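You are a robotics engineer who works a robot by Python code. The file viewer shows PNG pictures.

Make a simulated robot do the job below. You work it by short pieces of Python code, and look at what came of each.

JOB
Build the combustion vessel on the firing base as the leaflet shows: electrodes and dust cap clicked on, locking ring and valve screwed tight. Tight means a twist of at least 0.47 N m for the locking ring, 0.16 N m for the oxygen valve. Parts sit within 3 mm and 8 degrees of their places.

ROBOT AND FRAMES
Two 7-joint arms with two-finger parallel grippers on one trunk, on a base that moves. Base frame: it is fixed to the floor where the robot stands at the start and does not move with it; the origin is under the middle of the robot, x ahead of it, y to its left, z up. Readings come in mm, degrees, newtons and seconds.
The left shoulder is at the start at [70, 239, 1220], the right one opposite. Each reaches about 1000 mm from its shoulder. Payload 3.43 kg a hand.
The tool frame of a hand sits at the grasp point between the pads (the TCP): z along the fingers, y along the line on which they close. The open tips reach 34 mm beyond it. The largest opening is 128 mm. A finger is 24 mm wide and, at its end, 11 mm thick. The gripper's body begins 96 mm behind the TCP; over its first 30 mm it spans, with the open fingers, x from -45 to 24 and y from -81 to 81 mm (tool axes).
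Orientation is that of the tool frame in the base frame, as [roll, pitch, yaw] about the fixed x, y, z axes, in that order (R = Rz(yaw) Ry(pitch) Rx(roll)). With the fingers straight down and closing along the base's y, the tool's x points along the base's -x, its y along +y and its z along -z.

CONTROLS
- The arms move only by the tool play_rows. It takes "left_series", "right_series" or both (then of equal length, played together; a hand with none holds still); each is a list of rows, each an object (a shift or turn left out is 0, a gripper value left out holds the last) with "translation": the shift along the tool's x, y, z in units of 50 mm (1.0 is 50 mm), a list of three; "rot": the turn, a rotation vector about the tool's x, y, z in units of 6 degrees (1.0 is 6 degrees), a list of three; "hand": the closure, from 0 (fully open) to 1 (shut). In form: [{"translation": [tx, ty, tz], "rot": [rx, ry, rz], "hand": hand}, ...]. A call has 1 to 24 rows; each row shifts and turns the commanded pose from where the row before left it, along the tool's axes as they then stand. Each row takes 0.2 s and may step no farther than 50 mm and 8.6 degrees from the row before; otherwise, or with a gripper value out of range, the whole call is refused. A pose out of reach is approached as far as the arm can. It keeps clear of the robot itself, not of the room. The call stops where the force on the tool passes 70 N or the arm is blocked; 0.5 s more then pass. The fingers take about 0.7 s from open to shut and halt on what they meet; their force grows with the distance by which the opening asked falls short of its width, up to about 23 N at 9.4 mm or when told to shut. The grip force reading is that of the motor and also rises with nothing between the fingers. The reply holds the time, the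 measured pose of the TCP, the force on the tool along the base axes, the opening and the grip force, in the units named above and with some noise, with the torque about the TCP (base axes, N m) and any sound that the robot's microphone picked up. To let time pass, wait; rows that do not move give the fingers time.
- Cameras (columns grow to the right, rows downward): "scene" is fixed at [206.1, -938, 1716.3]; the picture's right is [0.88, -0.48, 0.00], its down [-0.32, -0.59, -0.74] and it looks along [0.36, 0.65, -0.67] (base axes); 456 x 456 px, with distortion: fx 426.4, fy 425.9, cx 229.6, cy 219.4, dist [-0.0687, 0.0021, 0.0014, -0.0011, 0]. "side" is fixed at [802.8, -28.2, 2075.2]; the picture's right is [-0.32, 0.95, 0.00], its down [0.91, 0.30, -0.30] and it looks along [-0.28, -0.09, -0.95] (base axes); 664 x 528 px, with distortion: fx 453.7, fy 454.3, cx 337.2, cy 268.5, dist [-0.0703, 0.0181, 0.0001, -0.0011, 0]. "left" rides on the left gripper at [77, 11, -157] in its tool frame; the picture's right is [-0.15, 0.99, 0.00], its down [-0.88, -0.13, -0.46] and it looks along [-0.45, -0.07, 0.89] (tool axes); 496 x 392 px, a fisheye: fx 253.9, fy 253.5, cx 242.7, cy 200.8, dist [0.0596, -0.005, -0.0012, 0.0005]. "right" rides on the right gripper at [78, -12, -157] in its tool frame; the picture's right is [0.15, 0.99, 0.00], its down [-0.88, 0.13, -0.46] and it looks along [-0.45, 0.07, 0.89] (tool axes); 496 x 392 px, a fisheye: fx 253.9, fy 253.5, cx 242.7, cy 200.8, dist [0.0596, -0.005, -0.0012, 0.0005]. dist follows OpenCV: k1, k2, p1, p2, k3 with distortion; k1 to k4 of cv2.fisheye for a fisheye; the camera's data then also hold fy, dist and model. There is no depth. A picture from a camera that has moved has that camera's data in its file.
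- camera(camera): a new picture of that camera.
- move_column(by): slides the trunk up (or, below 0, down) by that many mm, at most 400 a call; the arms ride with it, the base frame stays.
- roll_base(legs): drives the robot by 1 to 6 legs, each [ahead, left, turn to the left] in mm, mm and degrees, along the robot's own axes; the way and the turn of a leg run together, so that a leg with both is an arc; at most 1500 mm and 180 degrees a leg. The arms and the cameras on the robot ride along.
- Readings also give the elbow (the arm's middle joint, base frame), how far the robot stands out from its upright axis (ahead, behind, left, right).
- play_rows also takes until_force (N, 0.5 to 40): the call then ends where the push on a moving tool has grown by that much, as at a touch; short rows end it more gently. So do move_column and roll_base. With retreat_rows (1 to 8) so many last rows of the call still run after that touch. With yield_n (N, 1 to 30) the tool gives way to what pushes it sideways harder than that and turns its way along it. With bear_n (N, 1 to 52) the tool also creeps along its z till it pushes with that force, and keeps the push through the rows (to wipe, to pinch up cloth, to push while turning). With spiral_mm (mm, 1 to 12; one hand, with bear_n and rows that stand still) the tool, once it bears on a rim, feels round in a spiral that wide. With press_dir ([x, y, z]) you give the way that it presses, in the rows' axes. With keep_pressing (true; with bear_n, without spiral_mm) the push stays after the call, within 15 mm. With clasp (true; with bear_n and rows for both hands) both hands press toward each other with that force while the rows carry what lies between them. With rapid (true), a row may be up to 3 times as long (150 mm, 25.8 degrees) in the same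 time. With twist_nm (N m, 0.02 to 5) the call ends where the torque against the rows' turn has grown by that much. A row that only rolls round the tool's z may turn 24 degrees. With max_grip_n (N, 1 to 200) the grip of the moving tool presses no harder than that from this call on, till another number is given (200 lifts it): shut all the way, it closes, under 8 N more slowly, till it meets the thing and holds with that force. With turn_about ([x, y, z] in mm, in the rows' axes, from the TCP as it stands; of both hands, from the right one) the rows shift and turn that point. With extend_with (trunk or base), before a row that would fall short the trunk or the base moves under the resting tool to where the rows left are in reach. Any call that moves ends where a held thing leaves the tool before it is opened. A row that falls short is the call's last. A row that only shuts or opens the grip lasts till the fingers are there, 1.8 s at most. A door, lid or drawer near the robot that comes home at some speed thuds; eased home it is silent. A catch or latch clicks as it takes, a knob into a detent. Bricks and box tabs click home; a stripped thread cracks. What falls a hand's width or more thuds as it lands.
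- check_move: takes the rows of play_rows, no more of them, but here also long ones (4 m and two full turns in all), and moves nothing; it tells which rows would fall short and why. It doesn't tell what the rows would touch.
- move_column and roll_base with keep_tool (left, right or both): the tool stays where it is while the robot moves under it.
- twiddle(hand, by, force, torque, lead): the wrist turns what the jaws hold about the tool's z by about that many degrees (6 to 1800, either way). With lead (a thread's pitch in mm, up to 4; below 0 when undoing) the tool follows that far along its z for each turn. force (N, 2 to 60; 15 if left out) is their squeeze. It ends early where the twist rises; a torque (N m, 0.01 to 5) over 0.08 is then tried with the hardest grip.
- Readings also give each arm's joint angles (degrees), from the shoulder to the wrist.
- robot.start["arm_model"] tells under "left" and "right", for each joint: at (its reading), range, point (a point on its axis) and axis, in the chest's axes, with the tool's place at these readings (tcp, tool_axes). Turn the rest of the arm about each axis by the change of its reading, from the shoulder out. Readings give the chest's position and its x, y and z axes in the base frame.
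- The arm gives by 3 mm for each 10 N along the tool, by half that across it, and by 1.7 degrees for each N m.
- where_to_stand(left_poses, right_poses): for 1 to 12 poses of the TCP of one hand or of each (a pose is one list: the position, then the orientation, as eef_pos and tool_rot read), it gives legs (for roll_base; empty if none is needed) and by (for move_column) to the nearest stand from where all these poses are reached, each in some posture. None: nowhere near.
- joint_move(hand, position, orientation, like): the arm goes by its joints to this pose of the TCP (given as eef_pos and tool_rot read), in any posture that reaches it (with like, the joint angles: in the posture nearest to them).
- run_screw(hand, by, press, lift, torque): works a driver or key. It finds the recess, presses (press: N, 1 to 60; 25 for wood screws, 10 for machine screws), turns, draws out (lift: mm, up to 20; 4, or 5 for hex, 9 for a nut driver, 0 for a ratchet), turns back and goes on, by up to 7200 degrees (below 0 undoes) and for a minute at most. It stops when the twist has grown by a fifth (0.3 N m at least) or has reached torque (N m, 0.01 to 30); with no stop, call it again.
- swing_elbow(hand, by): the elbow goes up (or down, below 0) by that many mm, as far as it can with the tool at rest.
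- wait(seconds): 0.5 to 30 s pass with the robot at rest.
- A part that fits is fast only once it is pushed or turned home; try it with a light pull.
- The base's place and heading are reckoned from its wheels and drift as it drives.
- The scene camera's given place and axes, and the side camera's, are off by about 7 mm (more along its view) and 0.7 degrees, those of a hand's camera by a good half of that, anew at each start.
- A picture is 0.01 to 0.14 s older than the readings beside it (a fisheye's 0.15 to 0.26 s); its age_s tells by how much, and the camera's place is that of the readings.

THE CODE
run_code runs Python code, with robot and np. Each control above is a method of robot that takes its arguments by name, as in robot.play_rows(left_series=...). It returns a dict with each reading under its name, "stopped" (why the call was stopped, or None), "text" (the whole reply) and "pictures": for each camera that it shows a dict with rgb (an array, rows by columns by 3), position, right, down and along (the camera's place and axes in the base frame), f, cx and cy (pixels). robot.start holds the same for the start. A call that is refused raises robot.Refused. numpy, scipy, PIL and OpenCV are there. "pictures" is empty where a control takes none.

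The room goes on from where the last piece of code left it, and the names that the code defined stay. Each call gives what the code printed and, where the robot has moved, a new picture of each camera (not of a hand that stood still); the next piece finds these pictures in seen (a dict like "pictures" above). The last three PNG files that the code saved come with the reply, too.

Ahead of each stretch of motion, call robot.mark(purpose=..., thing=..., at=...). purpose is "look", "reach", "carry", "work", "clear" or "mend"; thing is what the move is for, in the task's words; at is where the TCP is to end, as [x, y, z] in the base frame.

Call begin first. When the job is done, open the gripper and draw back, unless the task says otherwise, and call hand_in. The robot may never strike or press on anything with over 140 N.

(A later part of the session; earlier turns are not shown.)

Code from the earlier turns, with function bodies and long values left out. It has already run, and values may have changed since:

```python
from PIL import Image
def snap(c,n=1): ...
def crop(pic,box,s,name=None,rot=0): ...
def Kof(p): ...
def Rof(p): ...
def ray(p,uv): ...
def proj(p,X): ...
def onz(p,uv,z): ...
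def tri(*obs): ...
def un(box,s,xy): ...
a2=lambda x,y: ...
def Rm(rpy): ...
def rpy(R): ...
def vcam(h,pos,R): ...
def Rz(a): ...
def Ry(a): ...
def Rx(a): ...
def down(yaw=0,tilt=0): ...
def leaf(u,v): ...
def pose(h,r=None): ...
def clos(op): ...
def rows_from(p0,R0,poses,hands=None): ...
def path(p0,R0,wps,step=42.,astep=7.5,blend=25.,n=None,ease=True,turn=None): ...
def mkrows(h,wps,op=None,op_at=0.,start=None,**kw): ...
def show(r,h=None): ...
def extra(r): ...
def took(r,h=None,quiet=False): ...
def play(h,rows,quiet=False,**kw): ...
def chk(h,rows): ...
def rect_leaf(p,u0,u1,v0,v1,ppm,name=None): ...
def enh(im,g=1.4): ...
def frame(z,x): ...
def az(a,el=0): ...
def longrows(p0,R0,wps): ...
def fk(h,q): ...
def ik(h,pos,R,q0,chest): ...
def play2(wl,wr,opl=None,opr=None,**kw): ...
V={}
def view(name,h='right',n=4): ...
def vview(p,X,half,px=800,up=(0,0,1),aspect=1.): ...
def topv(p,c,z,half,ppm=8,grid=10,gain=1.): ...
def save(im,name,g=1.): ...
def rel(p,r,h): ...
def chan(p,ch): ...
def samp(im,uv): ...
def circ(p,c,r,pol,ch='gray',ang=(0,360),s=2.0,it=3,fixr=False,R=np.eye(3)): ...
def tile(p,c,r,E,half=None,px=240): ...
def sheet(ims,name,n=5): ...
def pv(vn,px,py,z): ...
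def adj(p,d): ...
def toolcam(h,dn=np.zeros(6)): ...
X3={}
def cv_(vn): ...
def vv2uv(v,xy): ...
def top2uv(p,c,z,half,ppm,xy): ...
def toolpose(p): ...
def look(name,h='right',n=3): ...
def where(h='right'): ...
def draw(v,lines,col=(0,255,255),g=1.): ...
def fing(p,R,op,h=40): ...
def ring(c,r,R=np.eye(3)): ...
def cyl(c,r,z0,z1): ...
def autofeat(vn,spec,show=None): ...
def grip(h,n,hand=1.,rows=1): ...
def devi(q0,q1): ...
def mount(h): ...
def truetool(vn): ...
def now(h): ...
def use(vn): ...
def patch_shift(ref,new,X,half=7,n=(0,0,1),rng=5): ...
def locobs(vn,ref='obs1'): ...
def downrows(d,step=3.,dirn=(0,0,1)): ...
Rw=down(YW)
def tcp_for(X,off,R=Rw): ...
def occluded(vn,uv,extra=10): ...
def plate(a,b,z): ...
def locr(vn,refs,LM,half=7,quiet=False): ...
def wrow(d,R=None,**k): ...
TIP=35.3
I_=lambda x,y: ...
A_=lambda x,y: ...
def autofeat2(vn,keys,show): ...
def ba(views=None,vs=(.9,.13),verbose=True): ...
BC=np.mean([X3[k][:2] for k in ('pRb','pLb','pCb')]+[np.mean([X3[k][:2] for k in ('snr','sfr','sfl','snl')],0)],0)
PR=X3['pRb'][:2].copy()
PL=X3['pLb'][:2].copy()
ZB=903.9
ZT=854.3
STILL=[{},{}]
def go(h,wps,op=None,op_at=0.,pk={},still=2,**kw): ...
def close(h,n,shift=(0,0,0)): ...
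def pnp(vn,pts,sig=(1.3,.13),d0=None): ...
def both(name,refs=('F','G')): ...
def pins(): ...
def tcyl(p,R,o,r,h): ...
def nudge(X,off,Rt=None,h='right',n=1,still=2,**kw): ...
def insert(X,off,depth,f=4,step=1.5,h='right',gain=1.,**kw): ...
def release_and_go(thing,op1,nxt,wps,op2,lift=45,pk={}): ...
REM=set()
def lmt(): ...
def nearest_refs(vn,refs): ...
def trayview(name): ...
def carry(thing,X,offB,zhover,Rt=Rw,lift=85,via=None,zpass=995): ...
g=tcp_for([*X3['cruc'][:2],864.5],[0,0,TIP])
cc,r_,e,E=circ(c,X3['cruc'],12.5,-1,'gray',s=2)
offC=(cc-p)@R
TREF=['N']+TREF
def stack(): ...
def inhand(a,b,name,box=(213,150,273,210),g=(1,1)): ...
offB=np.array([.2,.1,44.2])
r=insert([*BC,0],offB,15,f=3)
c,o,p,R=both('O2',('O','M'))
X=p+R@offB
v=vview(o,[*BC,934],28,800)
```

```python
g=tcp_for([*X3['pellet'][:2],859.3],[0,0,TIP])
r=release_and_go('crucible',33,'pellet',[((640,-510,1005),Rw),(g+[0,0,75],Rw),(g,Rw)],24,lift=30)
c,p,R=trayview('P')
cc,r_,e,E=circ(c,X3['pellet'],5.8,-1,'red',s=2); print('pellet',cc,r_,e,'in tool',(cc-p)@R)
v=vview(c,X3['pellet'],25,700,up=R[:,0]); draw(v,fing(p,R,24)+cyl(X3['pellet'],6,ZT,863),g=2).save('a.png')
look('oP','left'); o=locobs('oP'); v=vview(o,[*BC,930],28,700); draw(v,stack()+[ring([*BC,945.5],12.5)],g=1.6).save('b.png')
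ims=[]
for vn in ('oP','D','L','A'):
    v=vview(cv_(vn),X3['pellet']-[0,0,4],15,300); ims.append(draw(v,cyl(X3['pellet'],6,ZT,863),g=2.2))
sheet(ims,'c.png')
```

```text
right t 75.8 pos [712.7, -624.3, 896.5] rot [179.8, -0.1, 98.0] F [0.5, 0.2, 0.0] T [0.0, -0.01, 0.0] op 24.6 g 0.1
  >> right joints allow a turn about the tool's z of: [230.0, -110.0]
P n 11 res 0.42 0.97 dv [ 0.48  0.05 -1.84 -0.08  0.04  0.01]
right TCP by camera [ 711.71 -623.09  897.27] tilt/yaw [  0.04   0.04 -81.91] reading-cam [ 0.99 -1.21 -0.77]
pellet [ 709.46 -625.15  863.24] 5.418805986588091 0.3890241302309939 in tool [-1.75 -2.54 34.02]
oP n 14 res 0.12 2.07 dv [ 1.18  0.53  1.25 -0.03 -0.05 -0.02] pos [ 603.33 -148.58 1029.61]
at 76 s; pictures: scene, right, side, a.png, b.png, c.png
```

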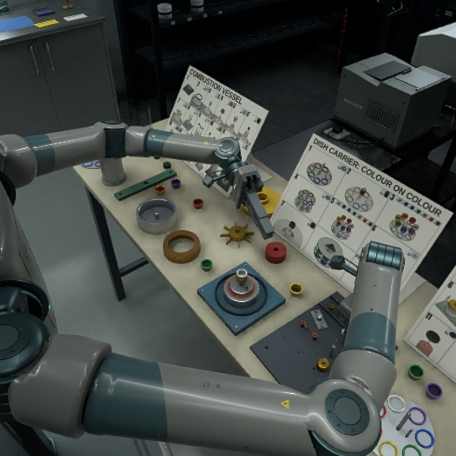

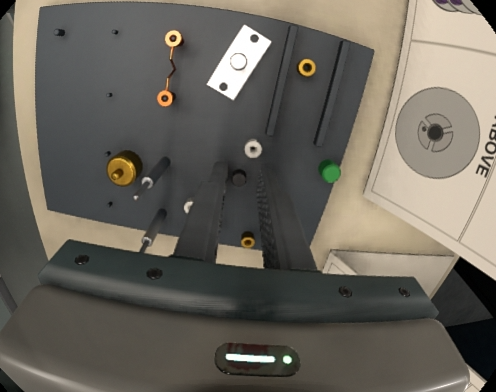

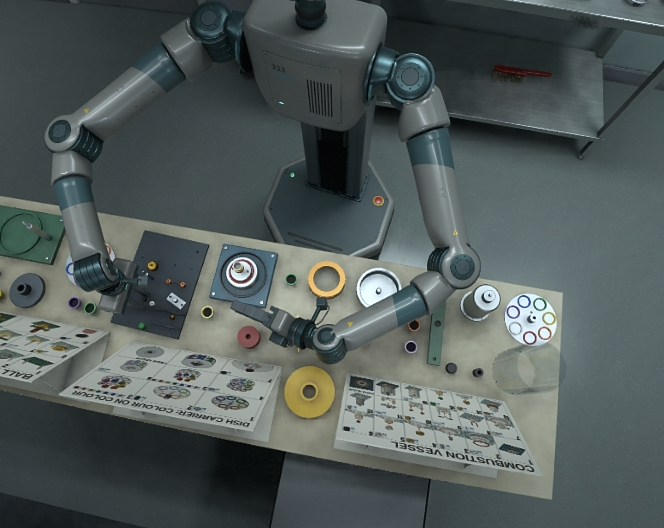

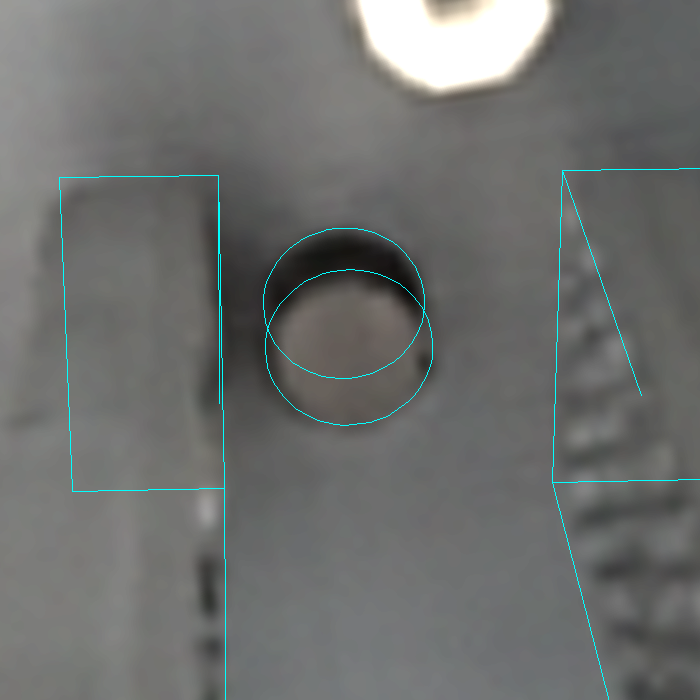

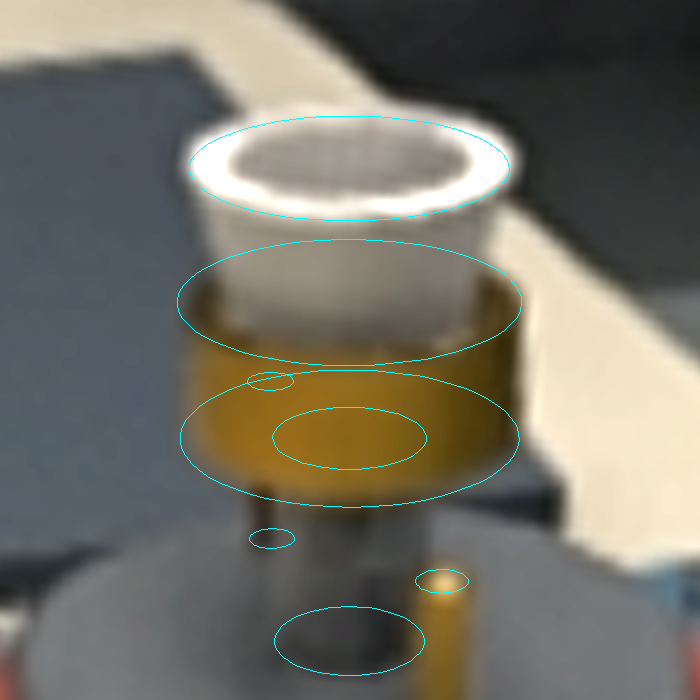

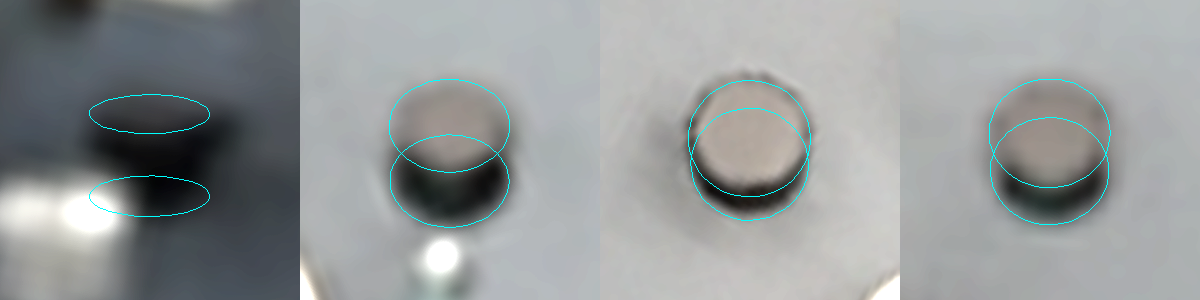

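```python
d=(np.array([709.2,-624.8,859.2])-p)@R-[0,0,TIP]; print(d)
r=play('right',[{'translation':[float(x)/50 for x in d]},{},{'hand':1.},{}],max_grip_n=7)
look('P2'); c=locr('P2',['P'],lmt(),half=9); p,R=use('P2'); where()
offT=(np.array([709.2,-624.8,863.1])-p)@R; print('pellet top in tool',offT)
v=vview(c,X3['pellet'],20,600,up=R[:,0]); draw(v,fing(p,R,12)+cyl([709.2,-624.8],6,ZT,863),g=2).save('a.png')
offB=np.array([offT[0],0,offT[2]+8.6]); REM.add('pellet'); TREF=['P']+TREF
def stack(): return cyl(PR,2,ZB,919)+cyl(PL,2,ZB,919)+cyl(BC,13.7,923,934.5)+[ring([*BC,945.8],12.5)]
if 9<r['right_opening']<14:
    r=carry('pellet',[*BC,942],offB,950)
    c,o,p,R=both('Q',('O','M','K','F'))
    X=p+R@offB; print('pellet bottom',X,'err',X[:2]-BC)
    v=vview(c,[*BC,948],25,600,up=R[:,0]); draw(v,stack()+tcyl(p,R,offB,6,8.6),g=1.3).save('c.png')
    v=vview(o,[*BC,948],26,800); draw(v,stack()+tcyl(p,R,offB,6,8.6)+fing(p,R,12),g=1.8).save('b.png')
```

```text
[-1.37 -2.75  2.76]
right t 78.0 pos [709.4, -627.0, 892.9] rot [179.9, -0.1, 98.1] F [-0.7, -0.1, -0.1] T [0.02, 0.0, -0.03] op 11.3 g 7.0
  >> right joints allow a turn about the tool's z of: [230.0, -110.0]
P2 n 14 res 0.09 0.89 dv [-0.59 -0.05 -1.   -0.07 -0.02  0.12]
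right TCP by camera [ 708.92 -624.66  893.42] tilt/yaw [ -0.07   0.07 -81.95] reading-cam [ 0.48 -2.34 -0.52]
pellet top in tool [-0.21  0.29 30.32]
right t 81.3 pos [555.3, -388.6, 989.2] rot [179.9, 0.1, 97.9] F [-0.1, 0.1, 0.1] T [0.02, -0.02, -0.03] op 11.3 g 6.7
  >> right joints allow a turn about the tool's z of: [190.0, -150.0]
Q n 16 res 0.2 1.54 dv [ 0.07 -0.03 -0.48  0.04  0.03  0.03]
right TCP by camera [ 555.66 -388.44  988.26] tilt/yaw [  0.08  -0.27 -82.08] reading-cam [-0.36 -0.16  0.94]
oQ n 14 res 0.2 1.14 dv [ 2.39  1.31 -0.91 -0.02 -0.05 -0.04] pos [ 603.38 -147.93 1029.74]
pellet bottom [ 555.77 -388.82  949.34] err [-0.19 -1.88]
at 81 s; pictures: scene, right, side, a.png, c.png, b.png
```

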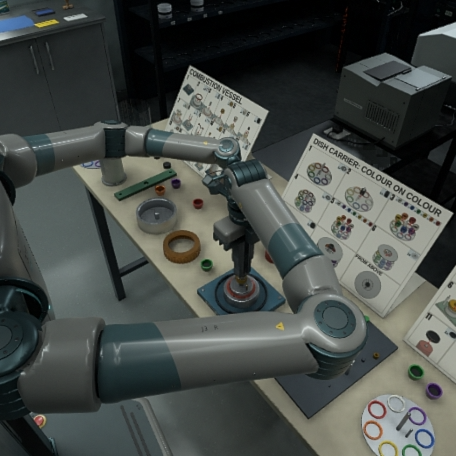

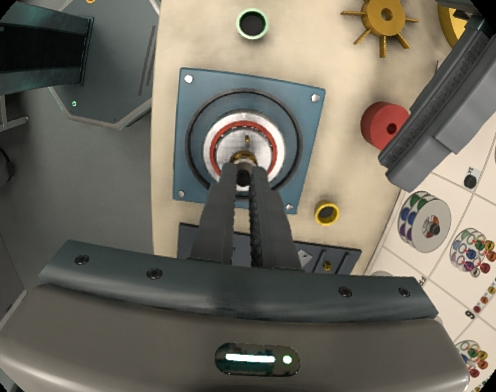

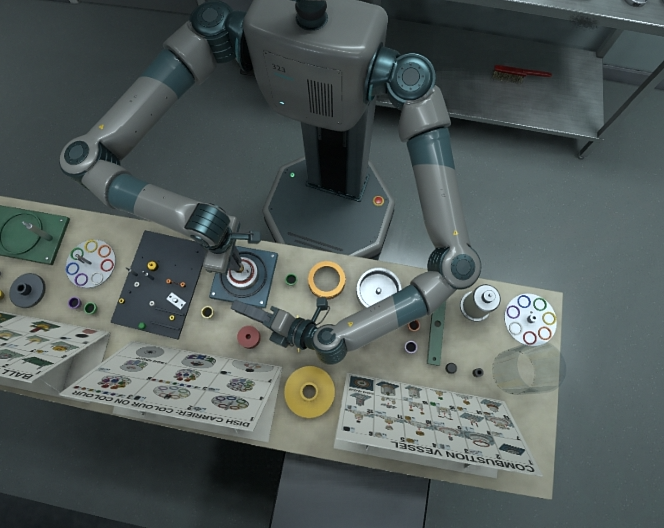

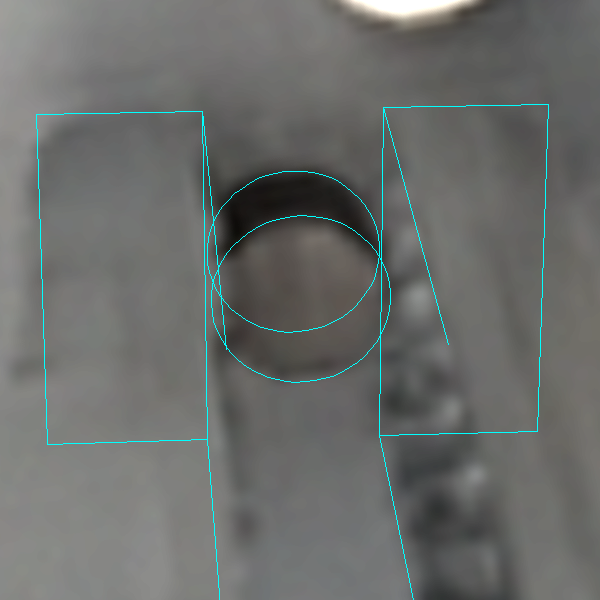

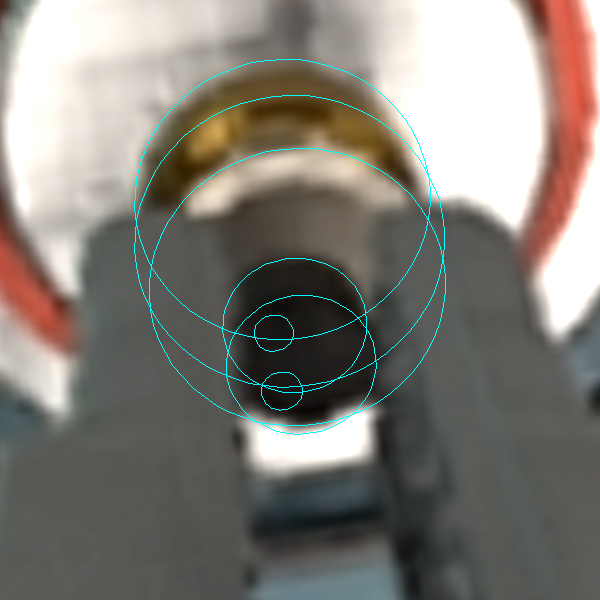

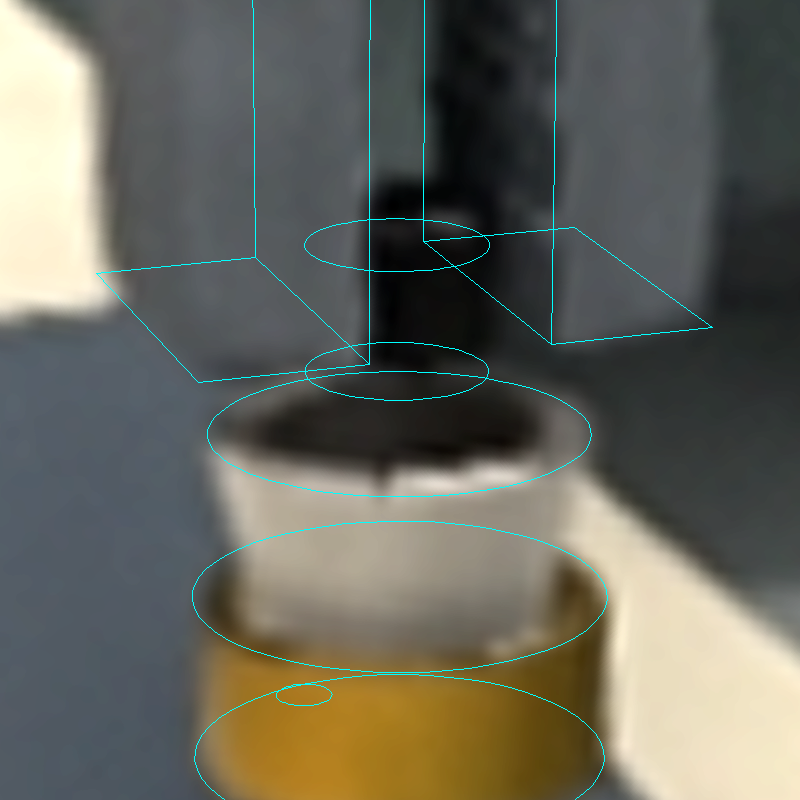

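```python
rows=[wrow([.2,.7,-1.5],R)]+[wrow([0,0,-1.65],R)]*4
r=play('right',rows,until_force=2.); r=took(robot.wait(seconds=.5),'right')
c,o,p,R=both('Q2',('Q','O'))
X=p+R@offB; print('pellet bottom',X,'err',X[:2]-BC)
v=vview(c,[*BC,946],25,600,up=R[:,0]); draw(v,stack()+tcyl(p,R,offB,6,8.6),g=1.5).save('c.png')
v=vview(o,[*BC,945],24,800); save(v,'b.png',2)
```

```text
right t 83.0 pos [554.9, -386.7, 982.6] rot [179.9, 0.1, 97.9] F [0.2, 0.2, 0.6] T [0.0, 0.01, 0.01] op 11.3 g 6.6
STOPPED stopped in row 5 (right hand): the force on the tool changed by as much as was asked; the commanded pose now lies on the row's line, as far along as the tool got
  >> right joints allow a turn about the tool's z of: [190.0, -150.0] | stopped in row 5 (right hand): the force on the tool changed by as much as was asked; the commanded pose now lies on the row's line, as far along as the tool got
right t 83.6 pos [554.8, -386.6, 982.7] rot [179.9, 0.1, 97.9] F [0.0, -0.2, 0.0] T [-0.03, 0.02, -0.01] op 11.3 g 6.7
Q2 n 16 res 0.16 1.66 dv [ 0.01 -0.53  0.84 -0.03  0.02 -0.09]
right TCP by camera [ 554.86 -387.01  981.67] tilt/yaw [  0.13  -0.21 -82.1 ] reading-cam [-0.06  0.41  1.03]
oQ2 n 14 res 0.17 1.88 dv [ 2.46  1.11 -1.24 -0.01 -0.03 -0.08] pos [ 603.19 -147.77 1029.59]
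pellet bottom [ 555.   -387.35  942.75] err [-0.97 -0.41]
at 84 s; pictures: scene, right, side, c.png, b.png
```

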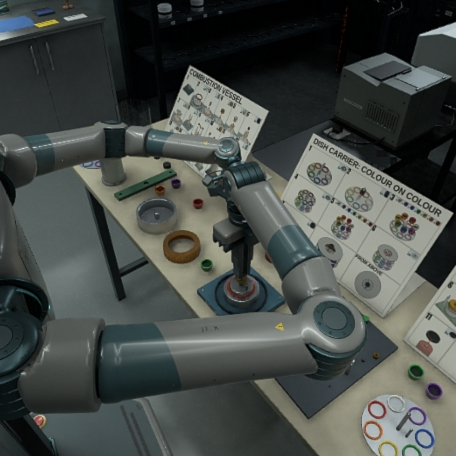

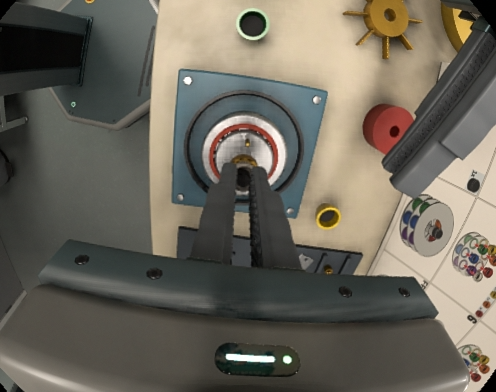

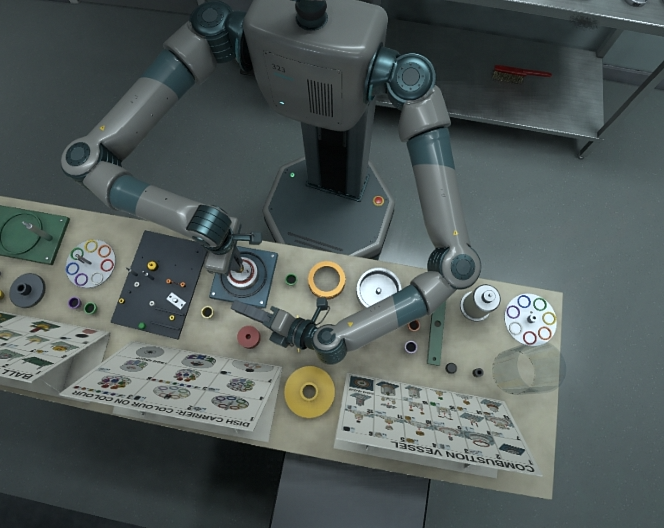

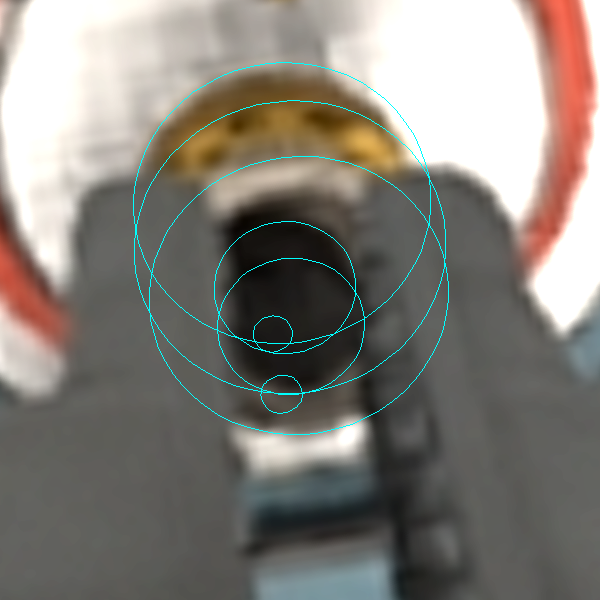

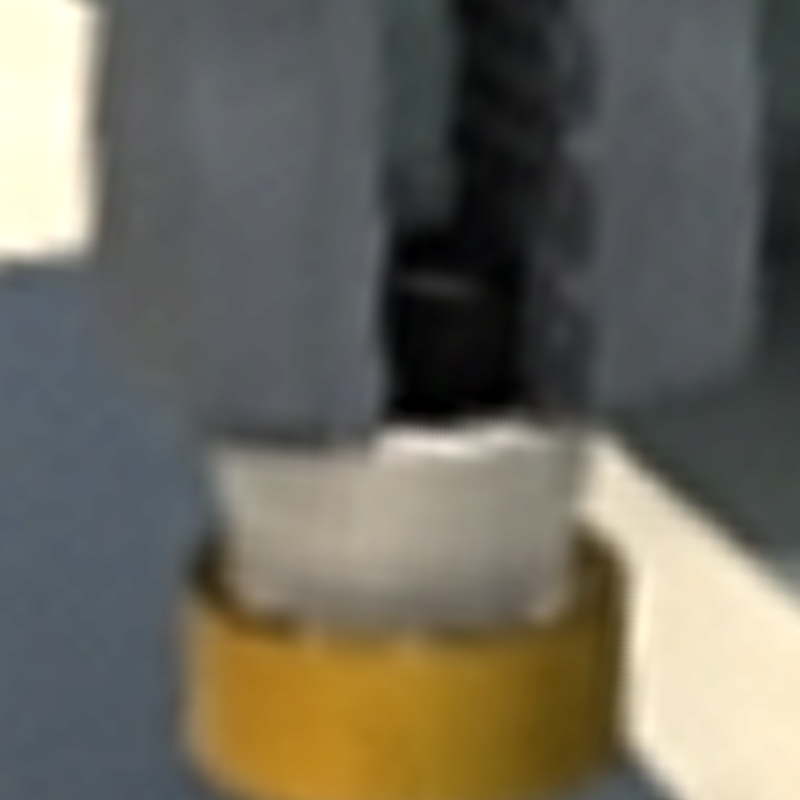

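```python
play('right',[wrow([.9,0,.3],R),{}],quiet=True)
g=tcp_for([*X3['ins1'][:2],856.3],[-6.5,0,TIP+.5])
r=release_and_go('pellet',16,'white insulator',[((640,-500,1015),Rw),(g+[0,0,75],Rw),(g+[0,0,3],Rw)],26,lift=25)
c,p,R=trayview('R')
cc,r_,e,E=circ(c,X3['ins1'],6.6,-1,'gray',s=2); print('ins',cc,r_,e,'in tool',(cc-p)@R)
v=vview(c,X3['ins1'],25,600,up=R[:,0]); draw(v,fing(p,R,26)+cyl(cc,6.6,ZT,cc[2]),g=1.3).save('a.png')
look('oR','left'); o=locobs('oR'); v=vview(o,[*BC,935],24,600); save(v,'b.png',1.3)
S2=snap('side',2); C2=snap('scene',2); sheet([crop(S2,(222,250,262,290),12),crop(C2,(222,255,262,295),12)],'c.png')
```

```text
right t 87.5 pos [712.2, -594.5, 899.7] rot [179.9, 0.1, 97.9] F [-0.4, -0.7, 6.4] T [0.04, -0.07, 0.02] op 25.9 g 0.1
  >> right joints allow a turn about the tool's z of: [230.0, -110.0]
R n 10 res 0.18 1.12 dv [ 0.14 -0.85  0.35 -0.1   0.05  0.22]
right TCP by camera [ 712.04 -593.63  899.53] tilt/yaw [  0.06  -0.12 -81.99] reading-cam [ 0.16 -0.87  0.17]
ins [ 712.5  -598.19  862.19] 6.6319431196790255 0.14818010678417745 in tool [-4.5  -0.22 37.36]
oR n 14 res 0.17 0.87 dv [ 1.63  1.62  1.09 -0.04 -0.02 -0.01] pos [ 603.25 -148.47 1029.81]
at 88 s; pictures: scene, right, side, a.png, b.png, c.png
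```

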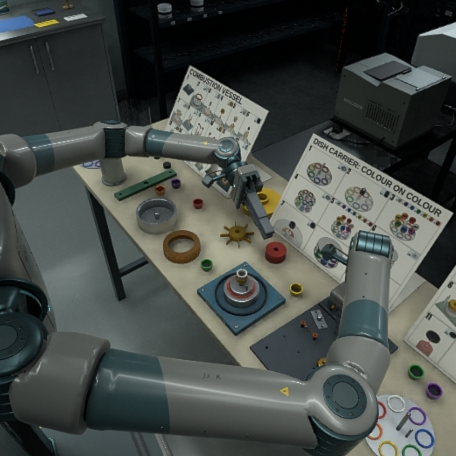

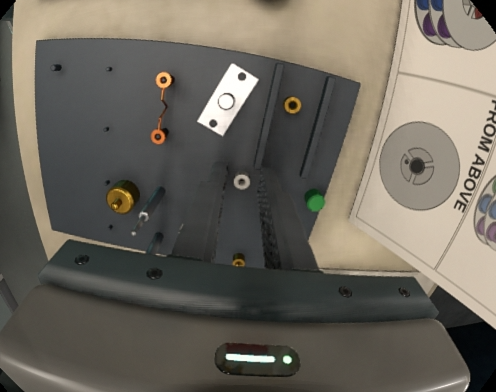

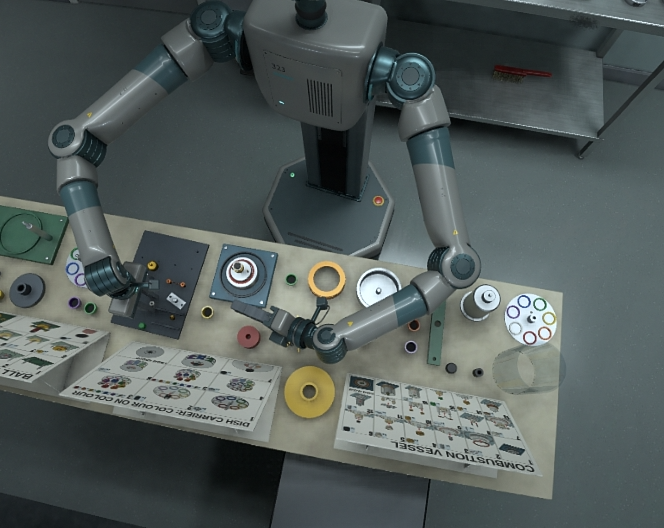

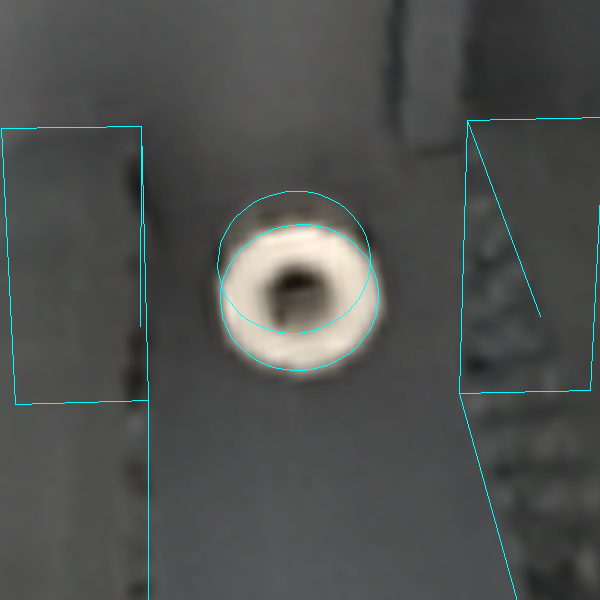

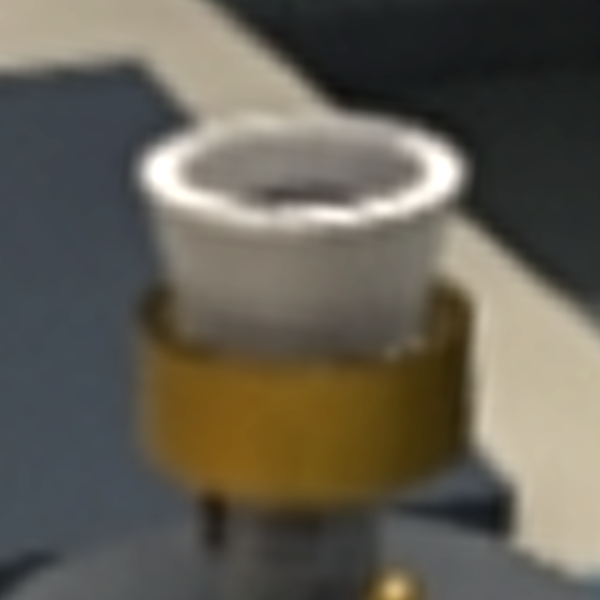

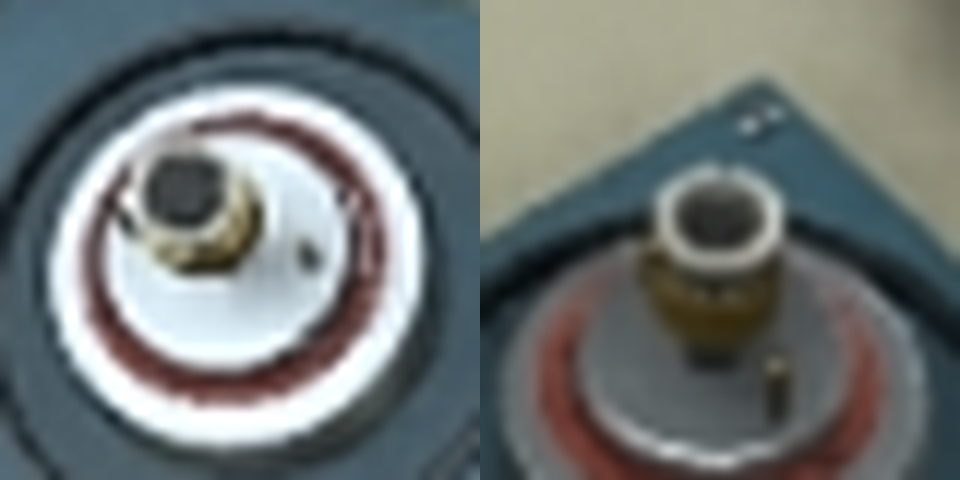

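```python
g=tcp_for([*X3['ins1'][:2],856.5],[6.3,0,TIP+.5])
robot.mark(purpose='mend',thing='white insulator',at=list(g))
pc=p-[0,0,1.9]
rows=mkrows('right',[(p+[0,0,2.5],Rw),([g[0],g[1],p[2]+2],Rw),(g+[0,0,.8],Rw)],start=(pc,R),step=5,blend=3,ease=False)
r=play('right',rows+STILL)
c,p,R=trayview('R2')
cc,r_,e,E=circ(c,X3['ins1'],6.6,-1,'gray',s=2); print('ins',cc,r_,e,'in tool',(cc-p)@R)
v=vview(c,X3['ins1'],25,600,up=R[:,0]); draw(v,fing(p,R,26)+cyl(cc,6.6,ZT,cc[2]),g=1.3).save('a.png')
```

```text
right t 89.2 pos [714.8, -605.5, 892.0] rot [180.0, 0.0, 98.0] F [0.7, -0.7, 1.0] T [0.02, 0.02, 0.0] op 26.0 g 0.2
  >> right joints allow a turn about the tool's z of: [230.0, -110.0]
R2 n 12 res 0.13 0.4 dv [ 0.57 -0.68 -1.77 -0.04  0.05  0.08]
right TCP by camera [ 713.8  -603.96  891.76] tilt/yaw [ -0.09   0.03 -81.97] reading-cam [ 1.   -1.54  0.24]
ins [ 712.51 -598.17  862.19] 6.590491971421894 0.14264611047580117 in tool [ 5.9  -0.42 29.58]
at 89 s; pictures: scene, right, side, a.png
```

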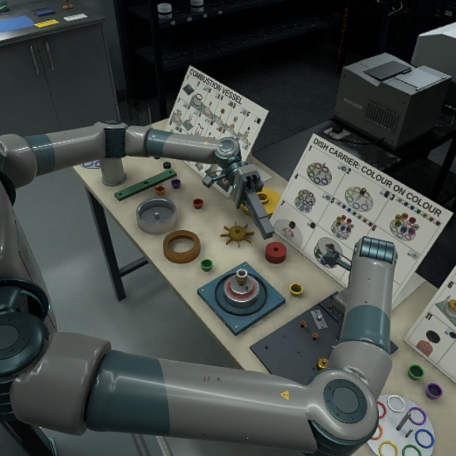

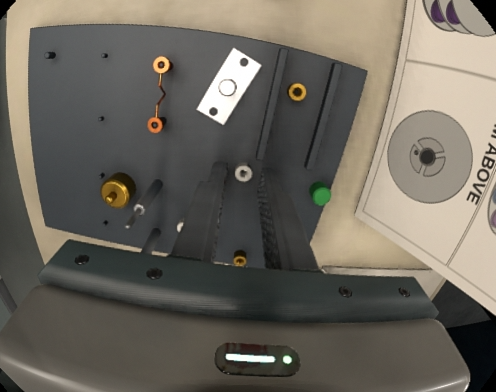

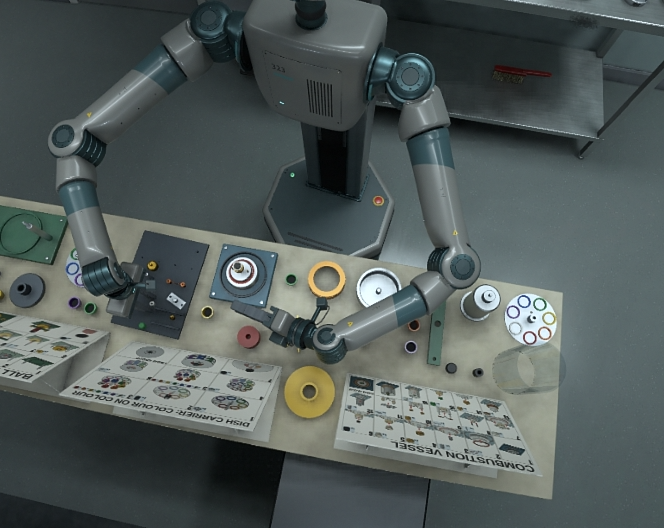

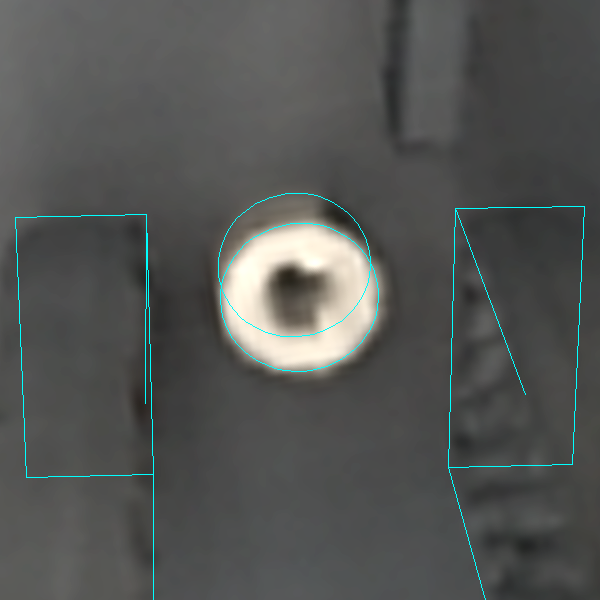

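```python
r=close('right',10,(0,-.4,0))
look('R3'); c=locr('R3',['R2'],lmt(),half=9); p,R=use('R3')
cc,r_,e,E=circ(c,X3['ins1'],6.6,-1,'gray',s=1.5); offT=(cc-p)@R; print('top in tool',offT,r_,e)
offB=offT+[0,0,7.7]; REM.add('ins1'); TREF=['R2']+TREF
UP=(PL-PR)/np.linalg.norm(PL-PR)
if 10<r['right_opening']<16:
    r=carry('white insulator',[*(PR-2.5*UP),ZB],offB,951)
    c,o,p,R=both('S',('O','M','K','F'))
    X=p+R@offB; print('ins bottom',X,'err',X[:2]-PR)
    inhand('R3','S','a.png',g=(1,1.3))
    v=vview(o,[*PR,950],24,800); draw(v,stack()+tcyl(p,R,offB,6.6,7.7)+fing(p,R,13.3),g=1.8).save('b.png')
    v=vview(c,[*BC,935],35,700,up=R[:,0]); draw(v,stack()+tcyl(p,R,offB,6.6,7.7),g=1.2).save('c.png')
```

```text
right t 91.0 pos [713.9, -604.8, 893.7] rot [179.9, -0.3, 98.2] F [-0.2, -0.8, -0.1] T [0.02, 0.0, 0.01] op 11.7 g 9.8
  >> right joints allow a turn about the tool's z of: [230.0, -110.0]
R3 n 12 res 0.15 0.7 dv [-0.7  -0.85  0.03 -0.09  0.07  0.04]
top in tool [ 4.92  0.07 29.83] 6.4430557830100925 0.26766410663994666
right t 93.9 pos [560.2, -414.8, 988.9] rot [179.7, 0.0, 98.0] F [-0.5, -0.9, -0.4] T [0.04, -0.03, 0.01] op 11.7 g 9.1
  >> right joints allow a turn about the tool's z of: [190.0, -150.0]
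S n 14 res 0.29 1.47 dv [ 1.09  0.46 -0.45  0.03  0.03 -0.07]
right TCP by camera [ 560.06 -413.96  989.11] tilt/yaw [  0.21  -0.06 -82.08] reading-cam [ 0.14 -0.84 -0.21]
oS n 14 res 0.16 2.39 dv [ 0.94  0.63  0.97 -0.05  0.    0.  ] pos [ 603.68 -147.86 1029.22]
ins bottom [ 559.6  -409.1   951.58] err [ 0.72 -1.65]
at 94 s; pictures: scene, right, side, a.png, b.png, c.png
```

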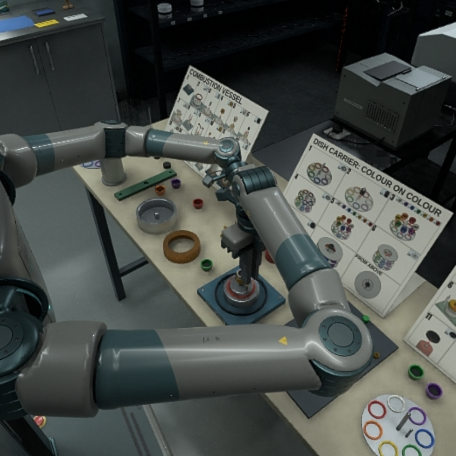

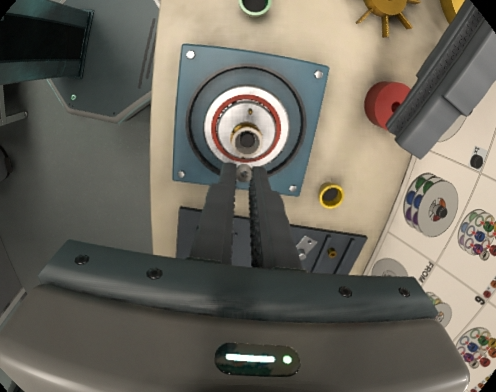

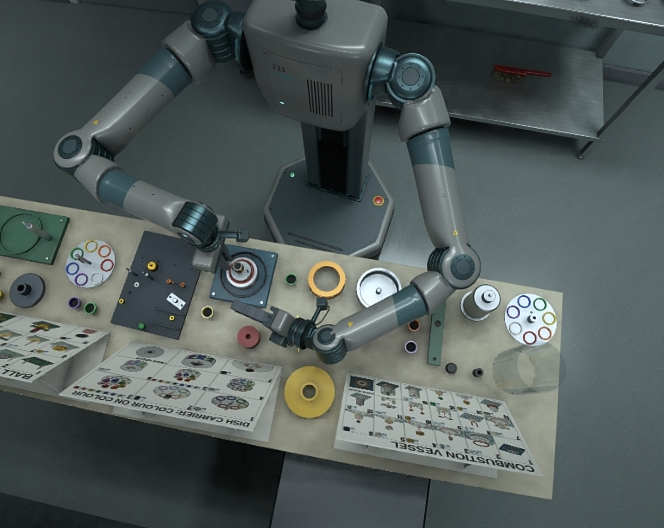

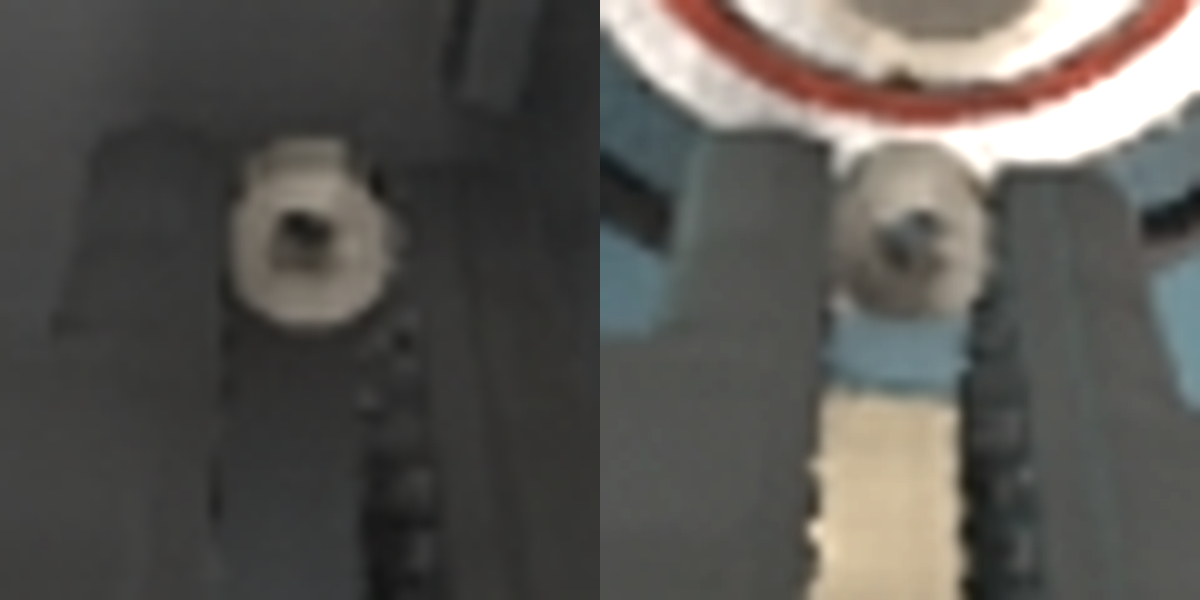

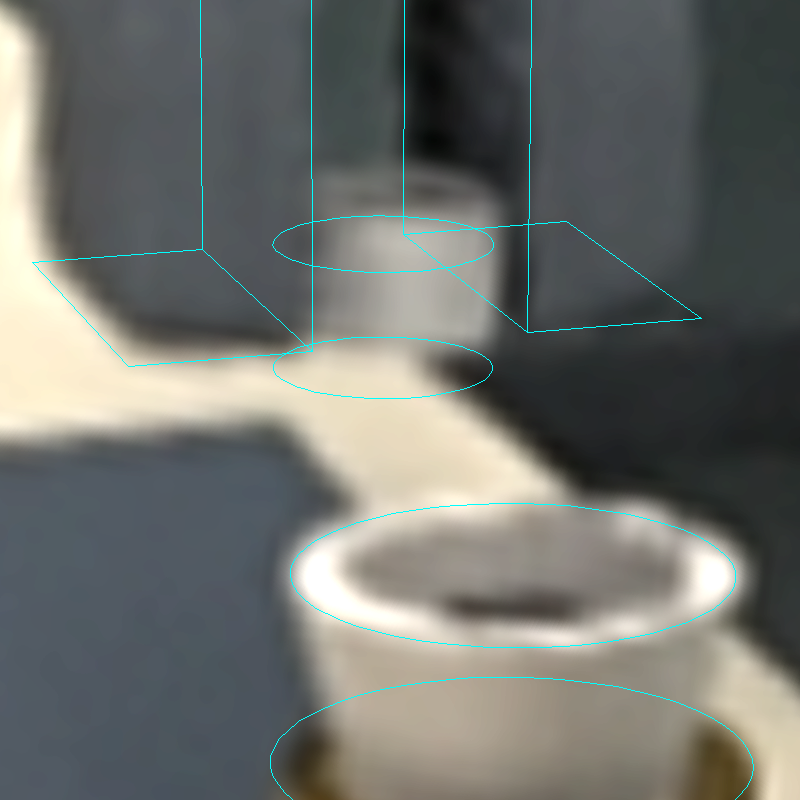

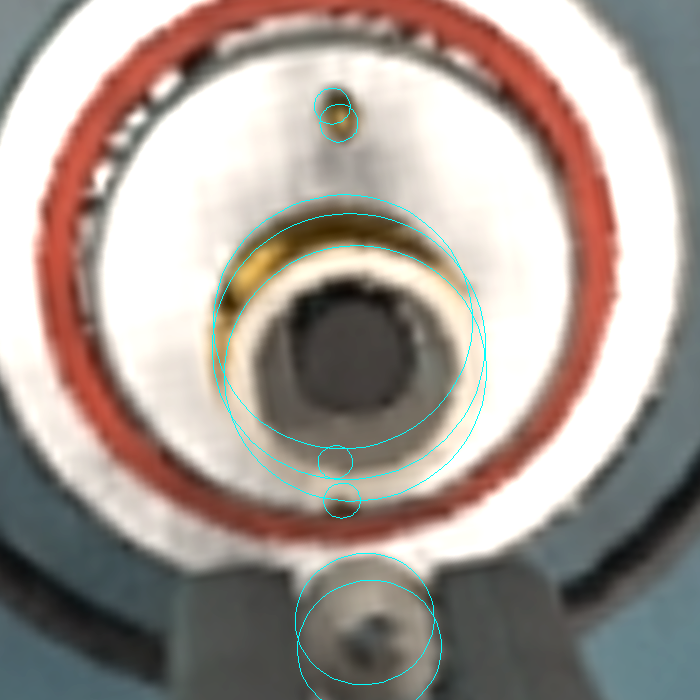

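```python
TIP=37.
def alongray(off,dz):
    m=mount('right')['position']; return off+(off-m)*dz/(off-m)[2]
offT=alongray(offT,-2.7); offT[1]=0; offB=offT+[0,0,7.7]; print(offB)
p,R=now('right'); a=tcp_for([*(PR-2.2*UP),946],offB); b=tcp_for([*(PR-2.2*UP),923.3],offB)
rows=mkrows('right',[(a,Rw),(b,Rw)],start=(p,R),step=5,blend=1,ease=False)
r=play('right',rows,until_force=3); r=took(robot.wait(seconds=.5),'right')
c,o,p,R=both('S2',('S','M','K','F'))
X=p+R@offB; print('ins bottom',X,'err',X[:2]-PR)
v=vview(o,[*PR,925],24,800); draw(v,stack()+tcyl(p,R,offB,6.5,7.7),g=1.8).save('b.png')
v=vview(c,[*BC,930],35,700,up=R[:,0]); draw(v,stack()+tcyl(p,R,offB,6.5,7.7),g=1.2).save('c.png')
```

```text
[ 5.96  0.   34.83]
right t 95.8 pos [560.7, -415.7, 958.3] rot [179.7, 0.0, 98.0] F [-0.4, -0.7, 0.0] T [0.02, 0.02, -0.01] op 11.7 g 9.4
  >> right joints allow a turn about the tool's z of: [190.0, -150.0]
right t 96.3 pos [560.6, -415.7, 958.2] rot [179.7, -0.1, 98.0] F [0.3, 0.2, -0.2] T [0.0, 0.01, -0.03] op 11.7 g 9.5
S2 n 15 res 0.54 1.27 dv [ 1.03 -0.62 -0.24  0.01  0.05 -0.02]
right TCP by camera [ 560.84 -416.19  956.01] tilt/yaw [  0.12   0.   -82.03] reading-cam [-0.24  0.49  2.19]
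oS2 n 14 res 0.17 1.63 dv [ 1.66  0.56  1.31 -0.24  0.04 -0.02] pos [ 604.18 -148.19 1028.95]
ins bottom [ 560.08 -410.28  921.19] err [ 1.2  -2.82]
at 96 s; pictures: scene, right, side, b.png, c.png
```

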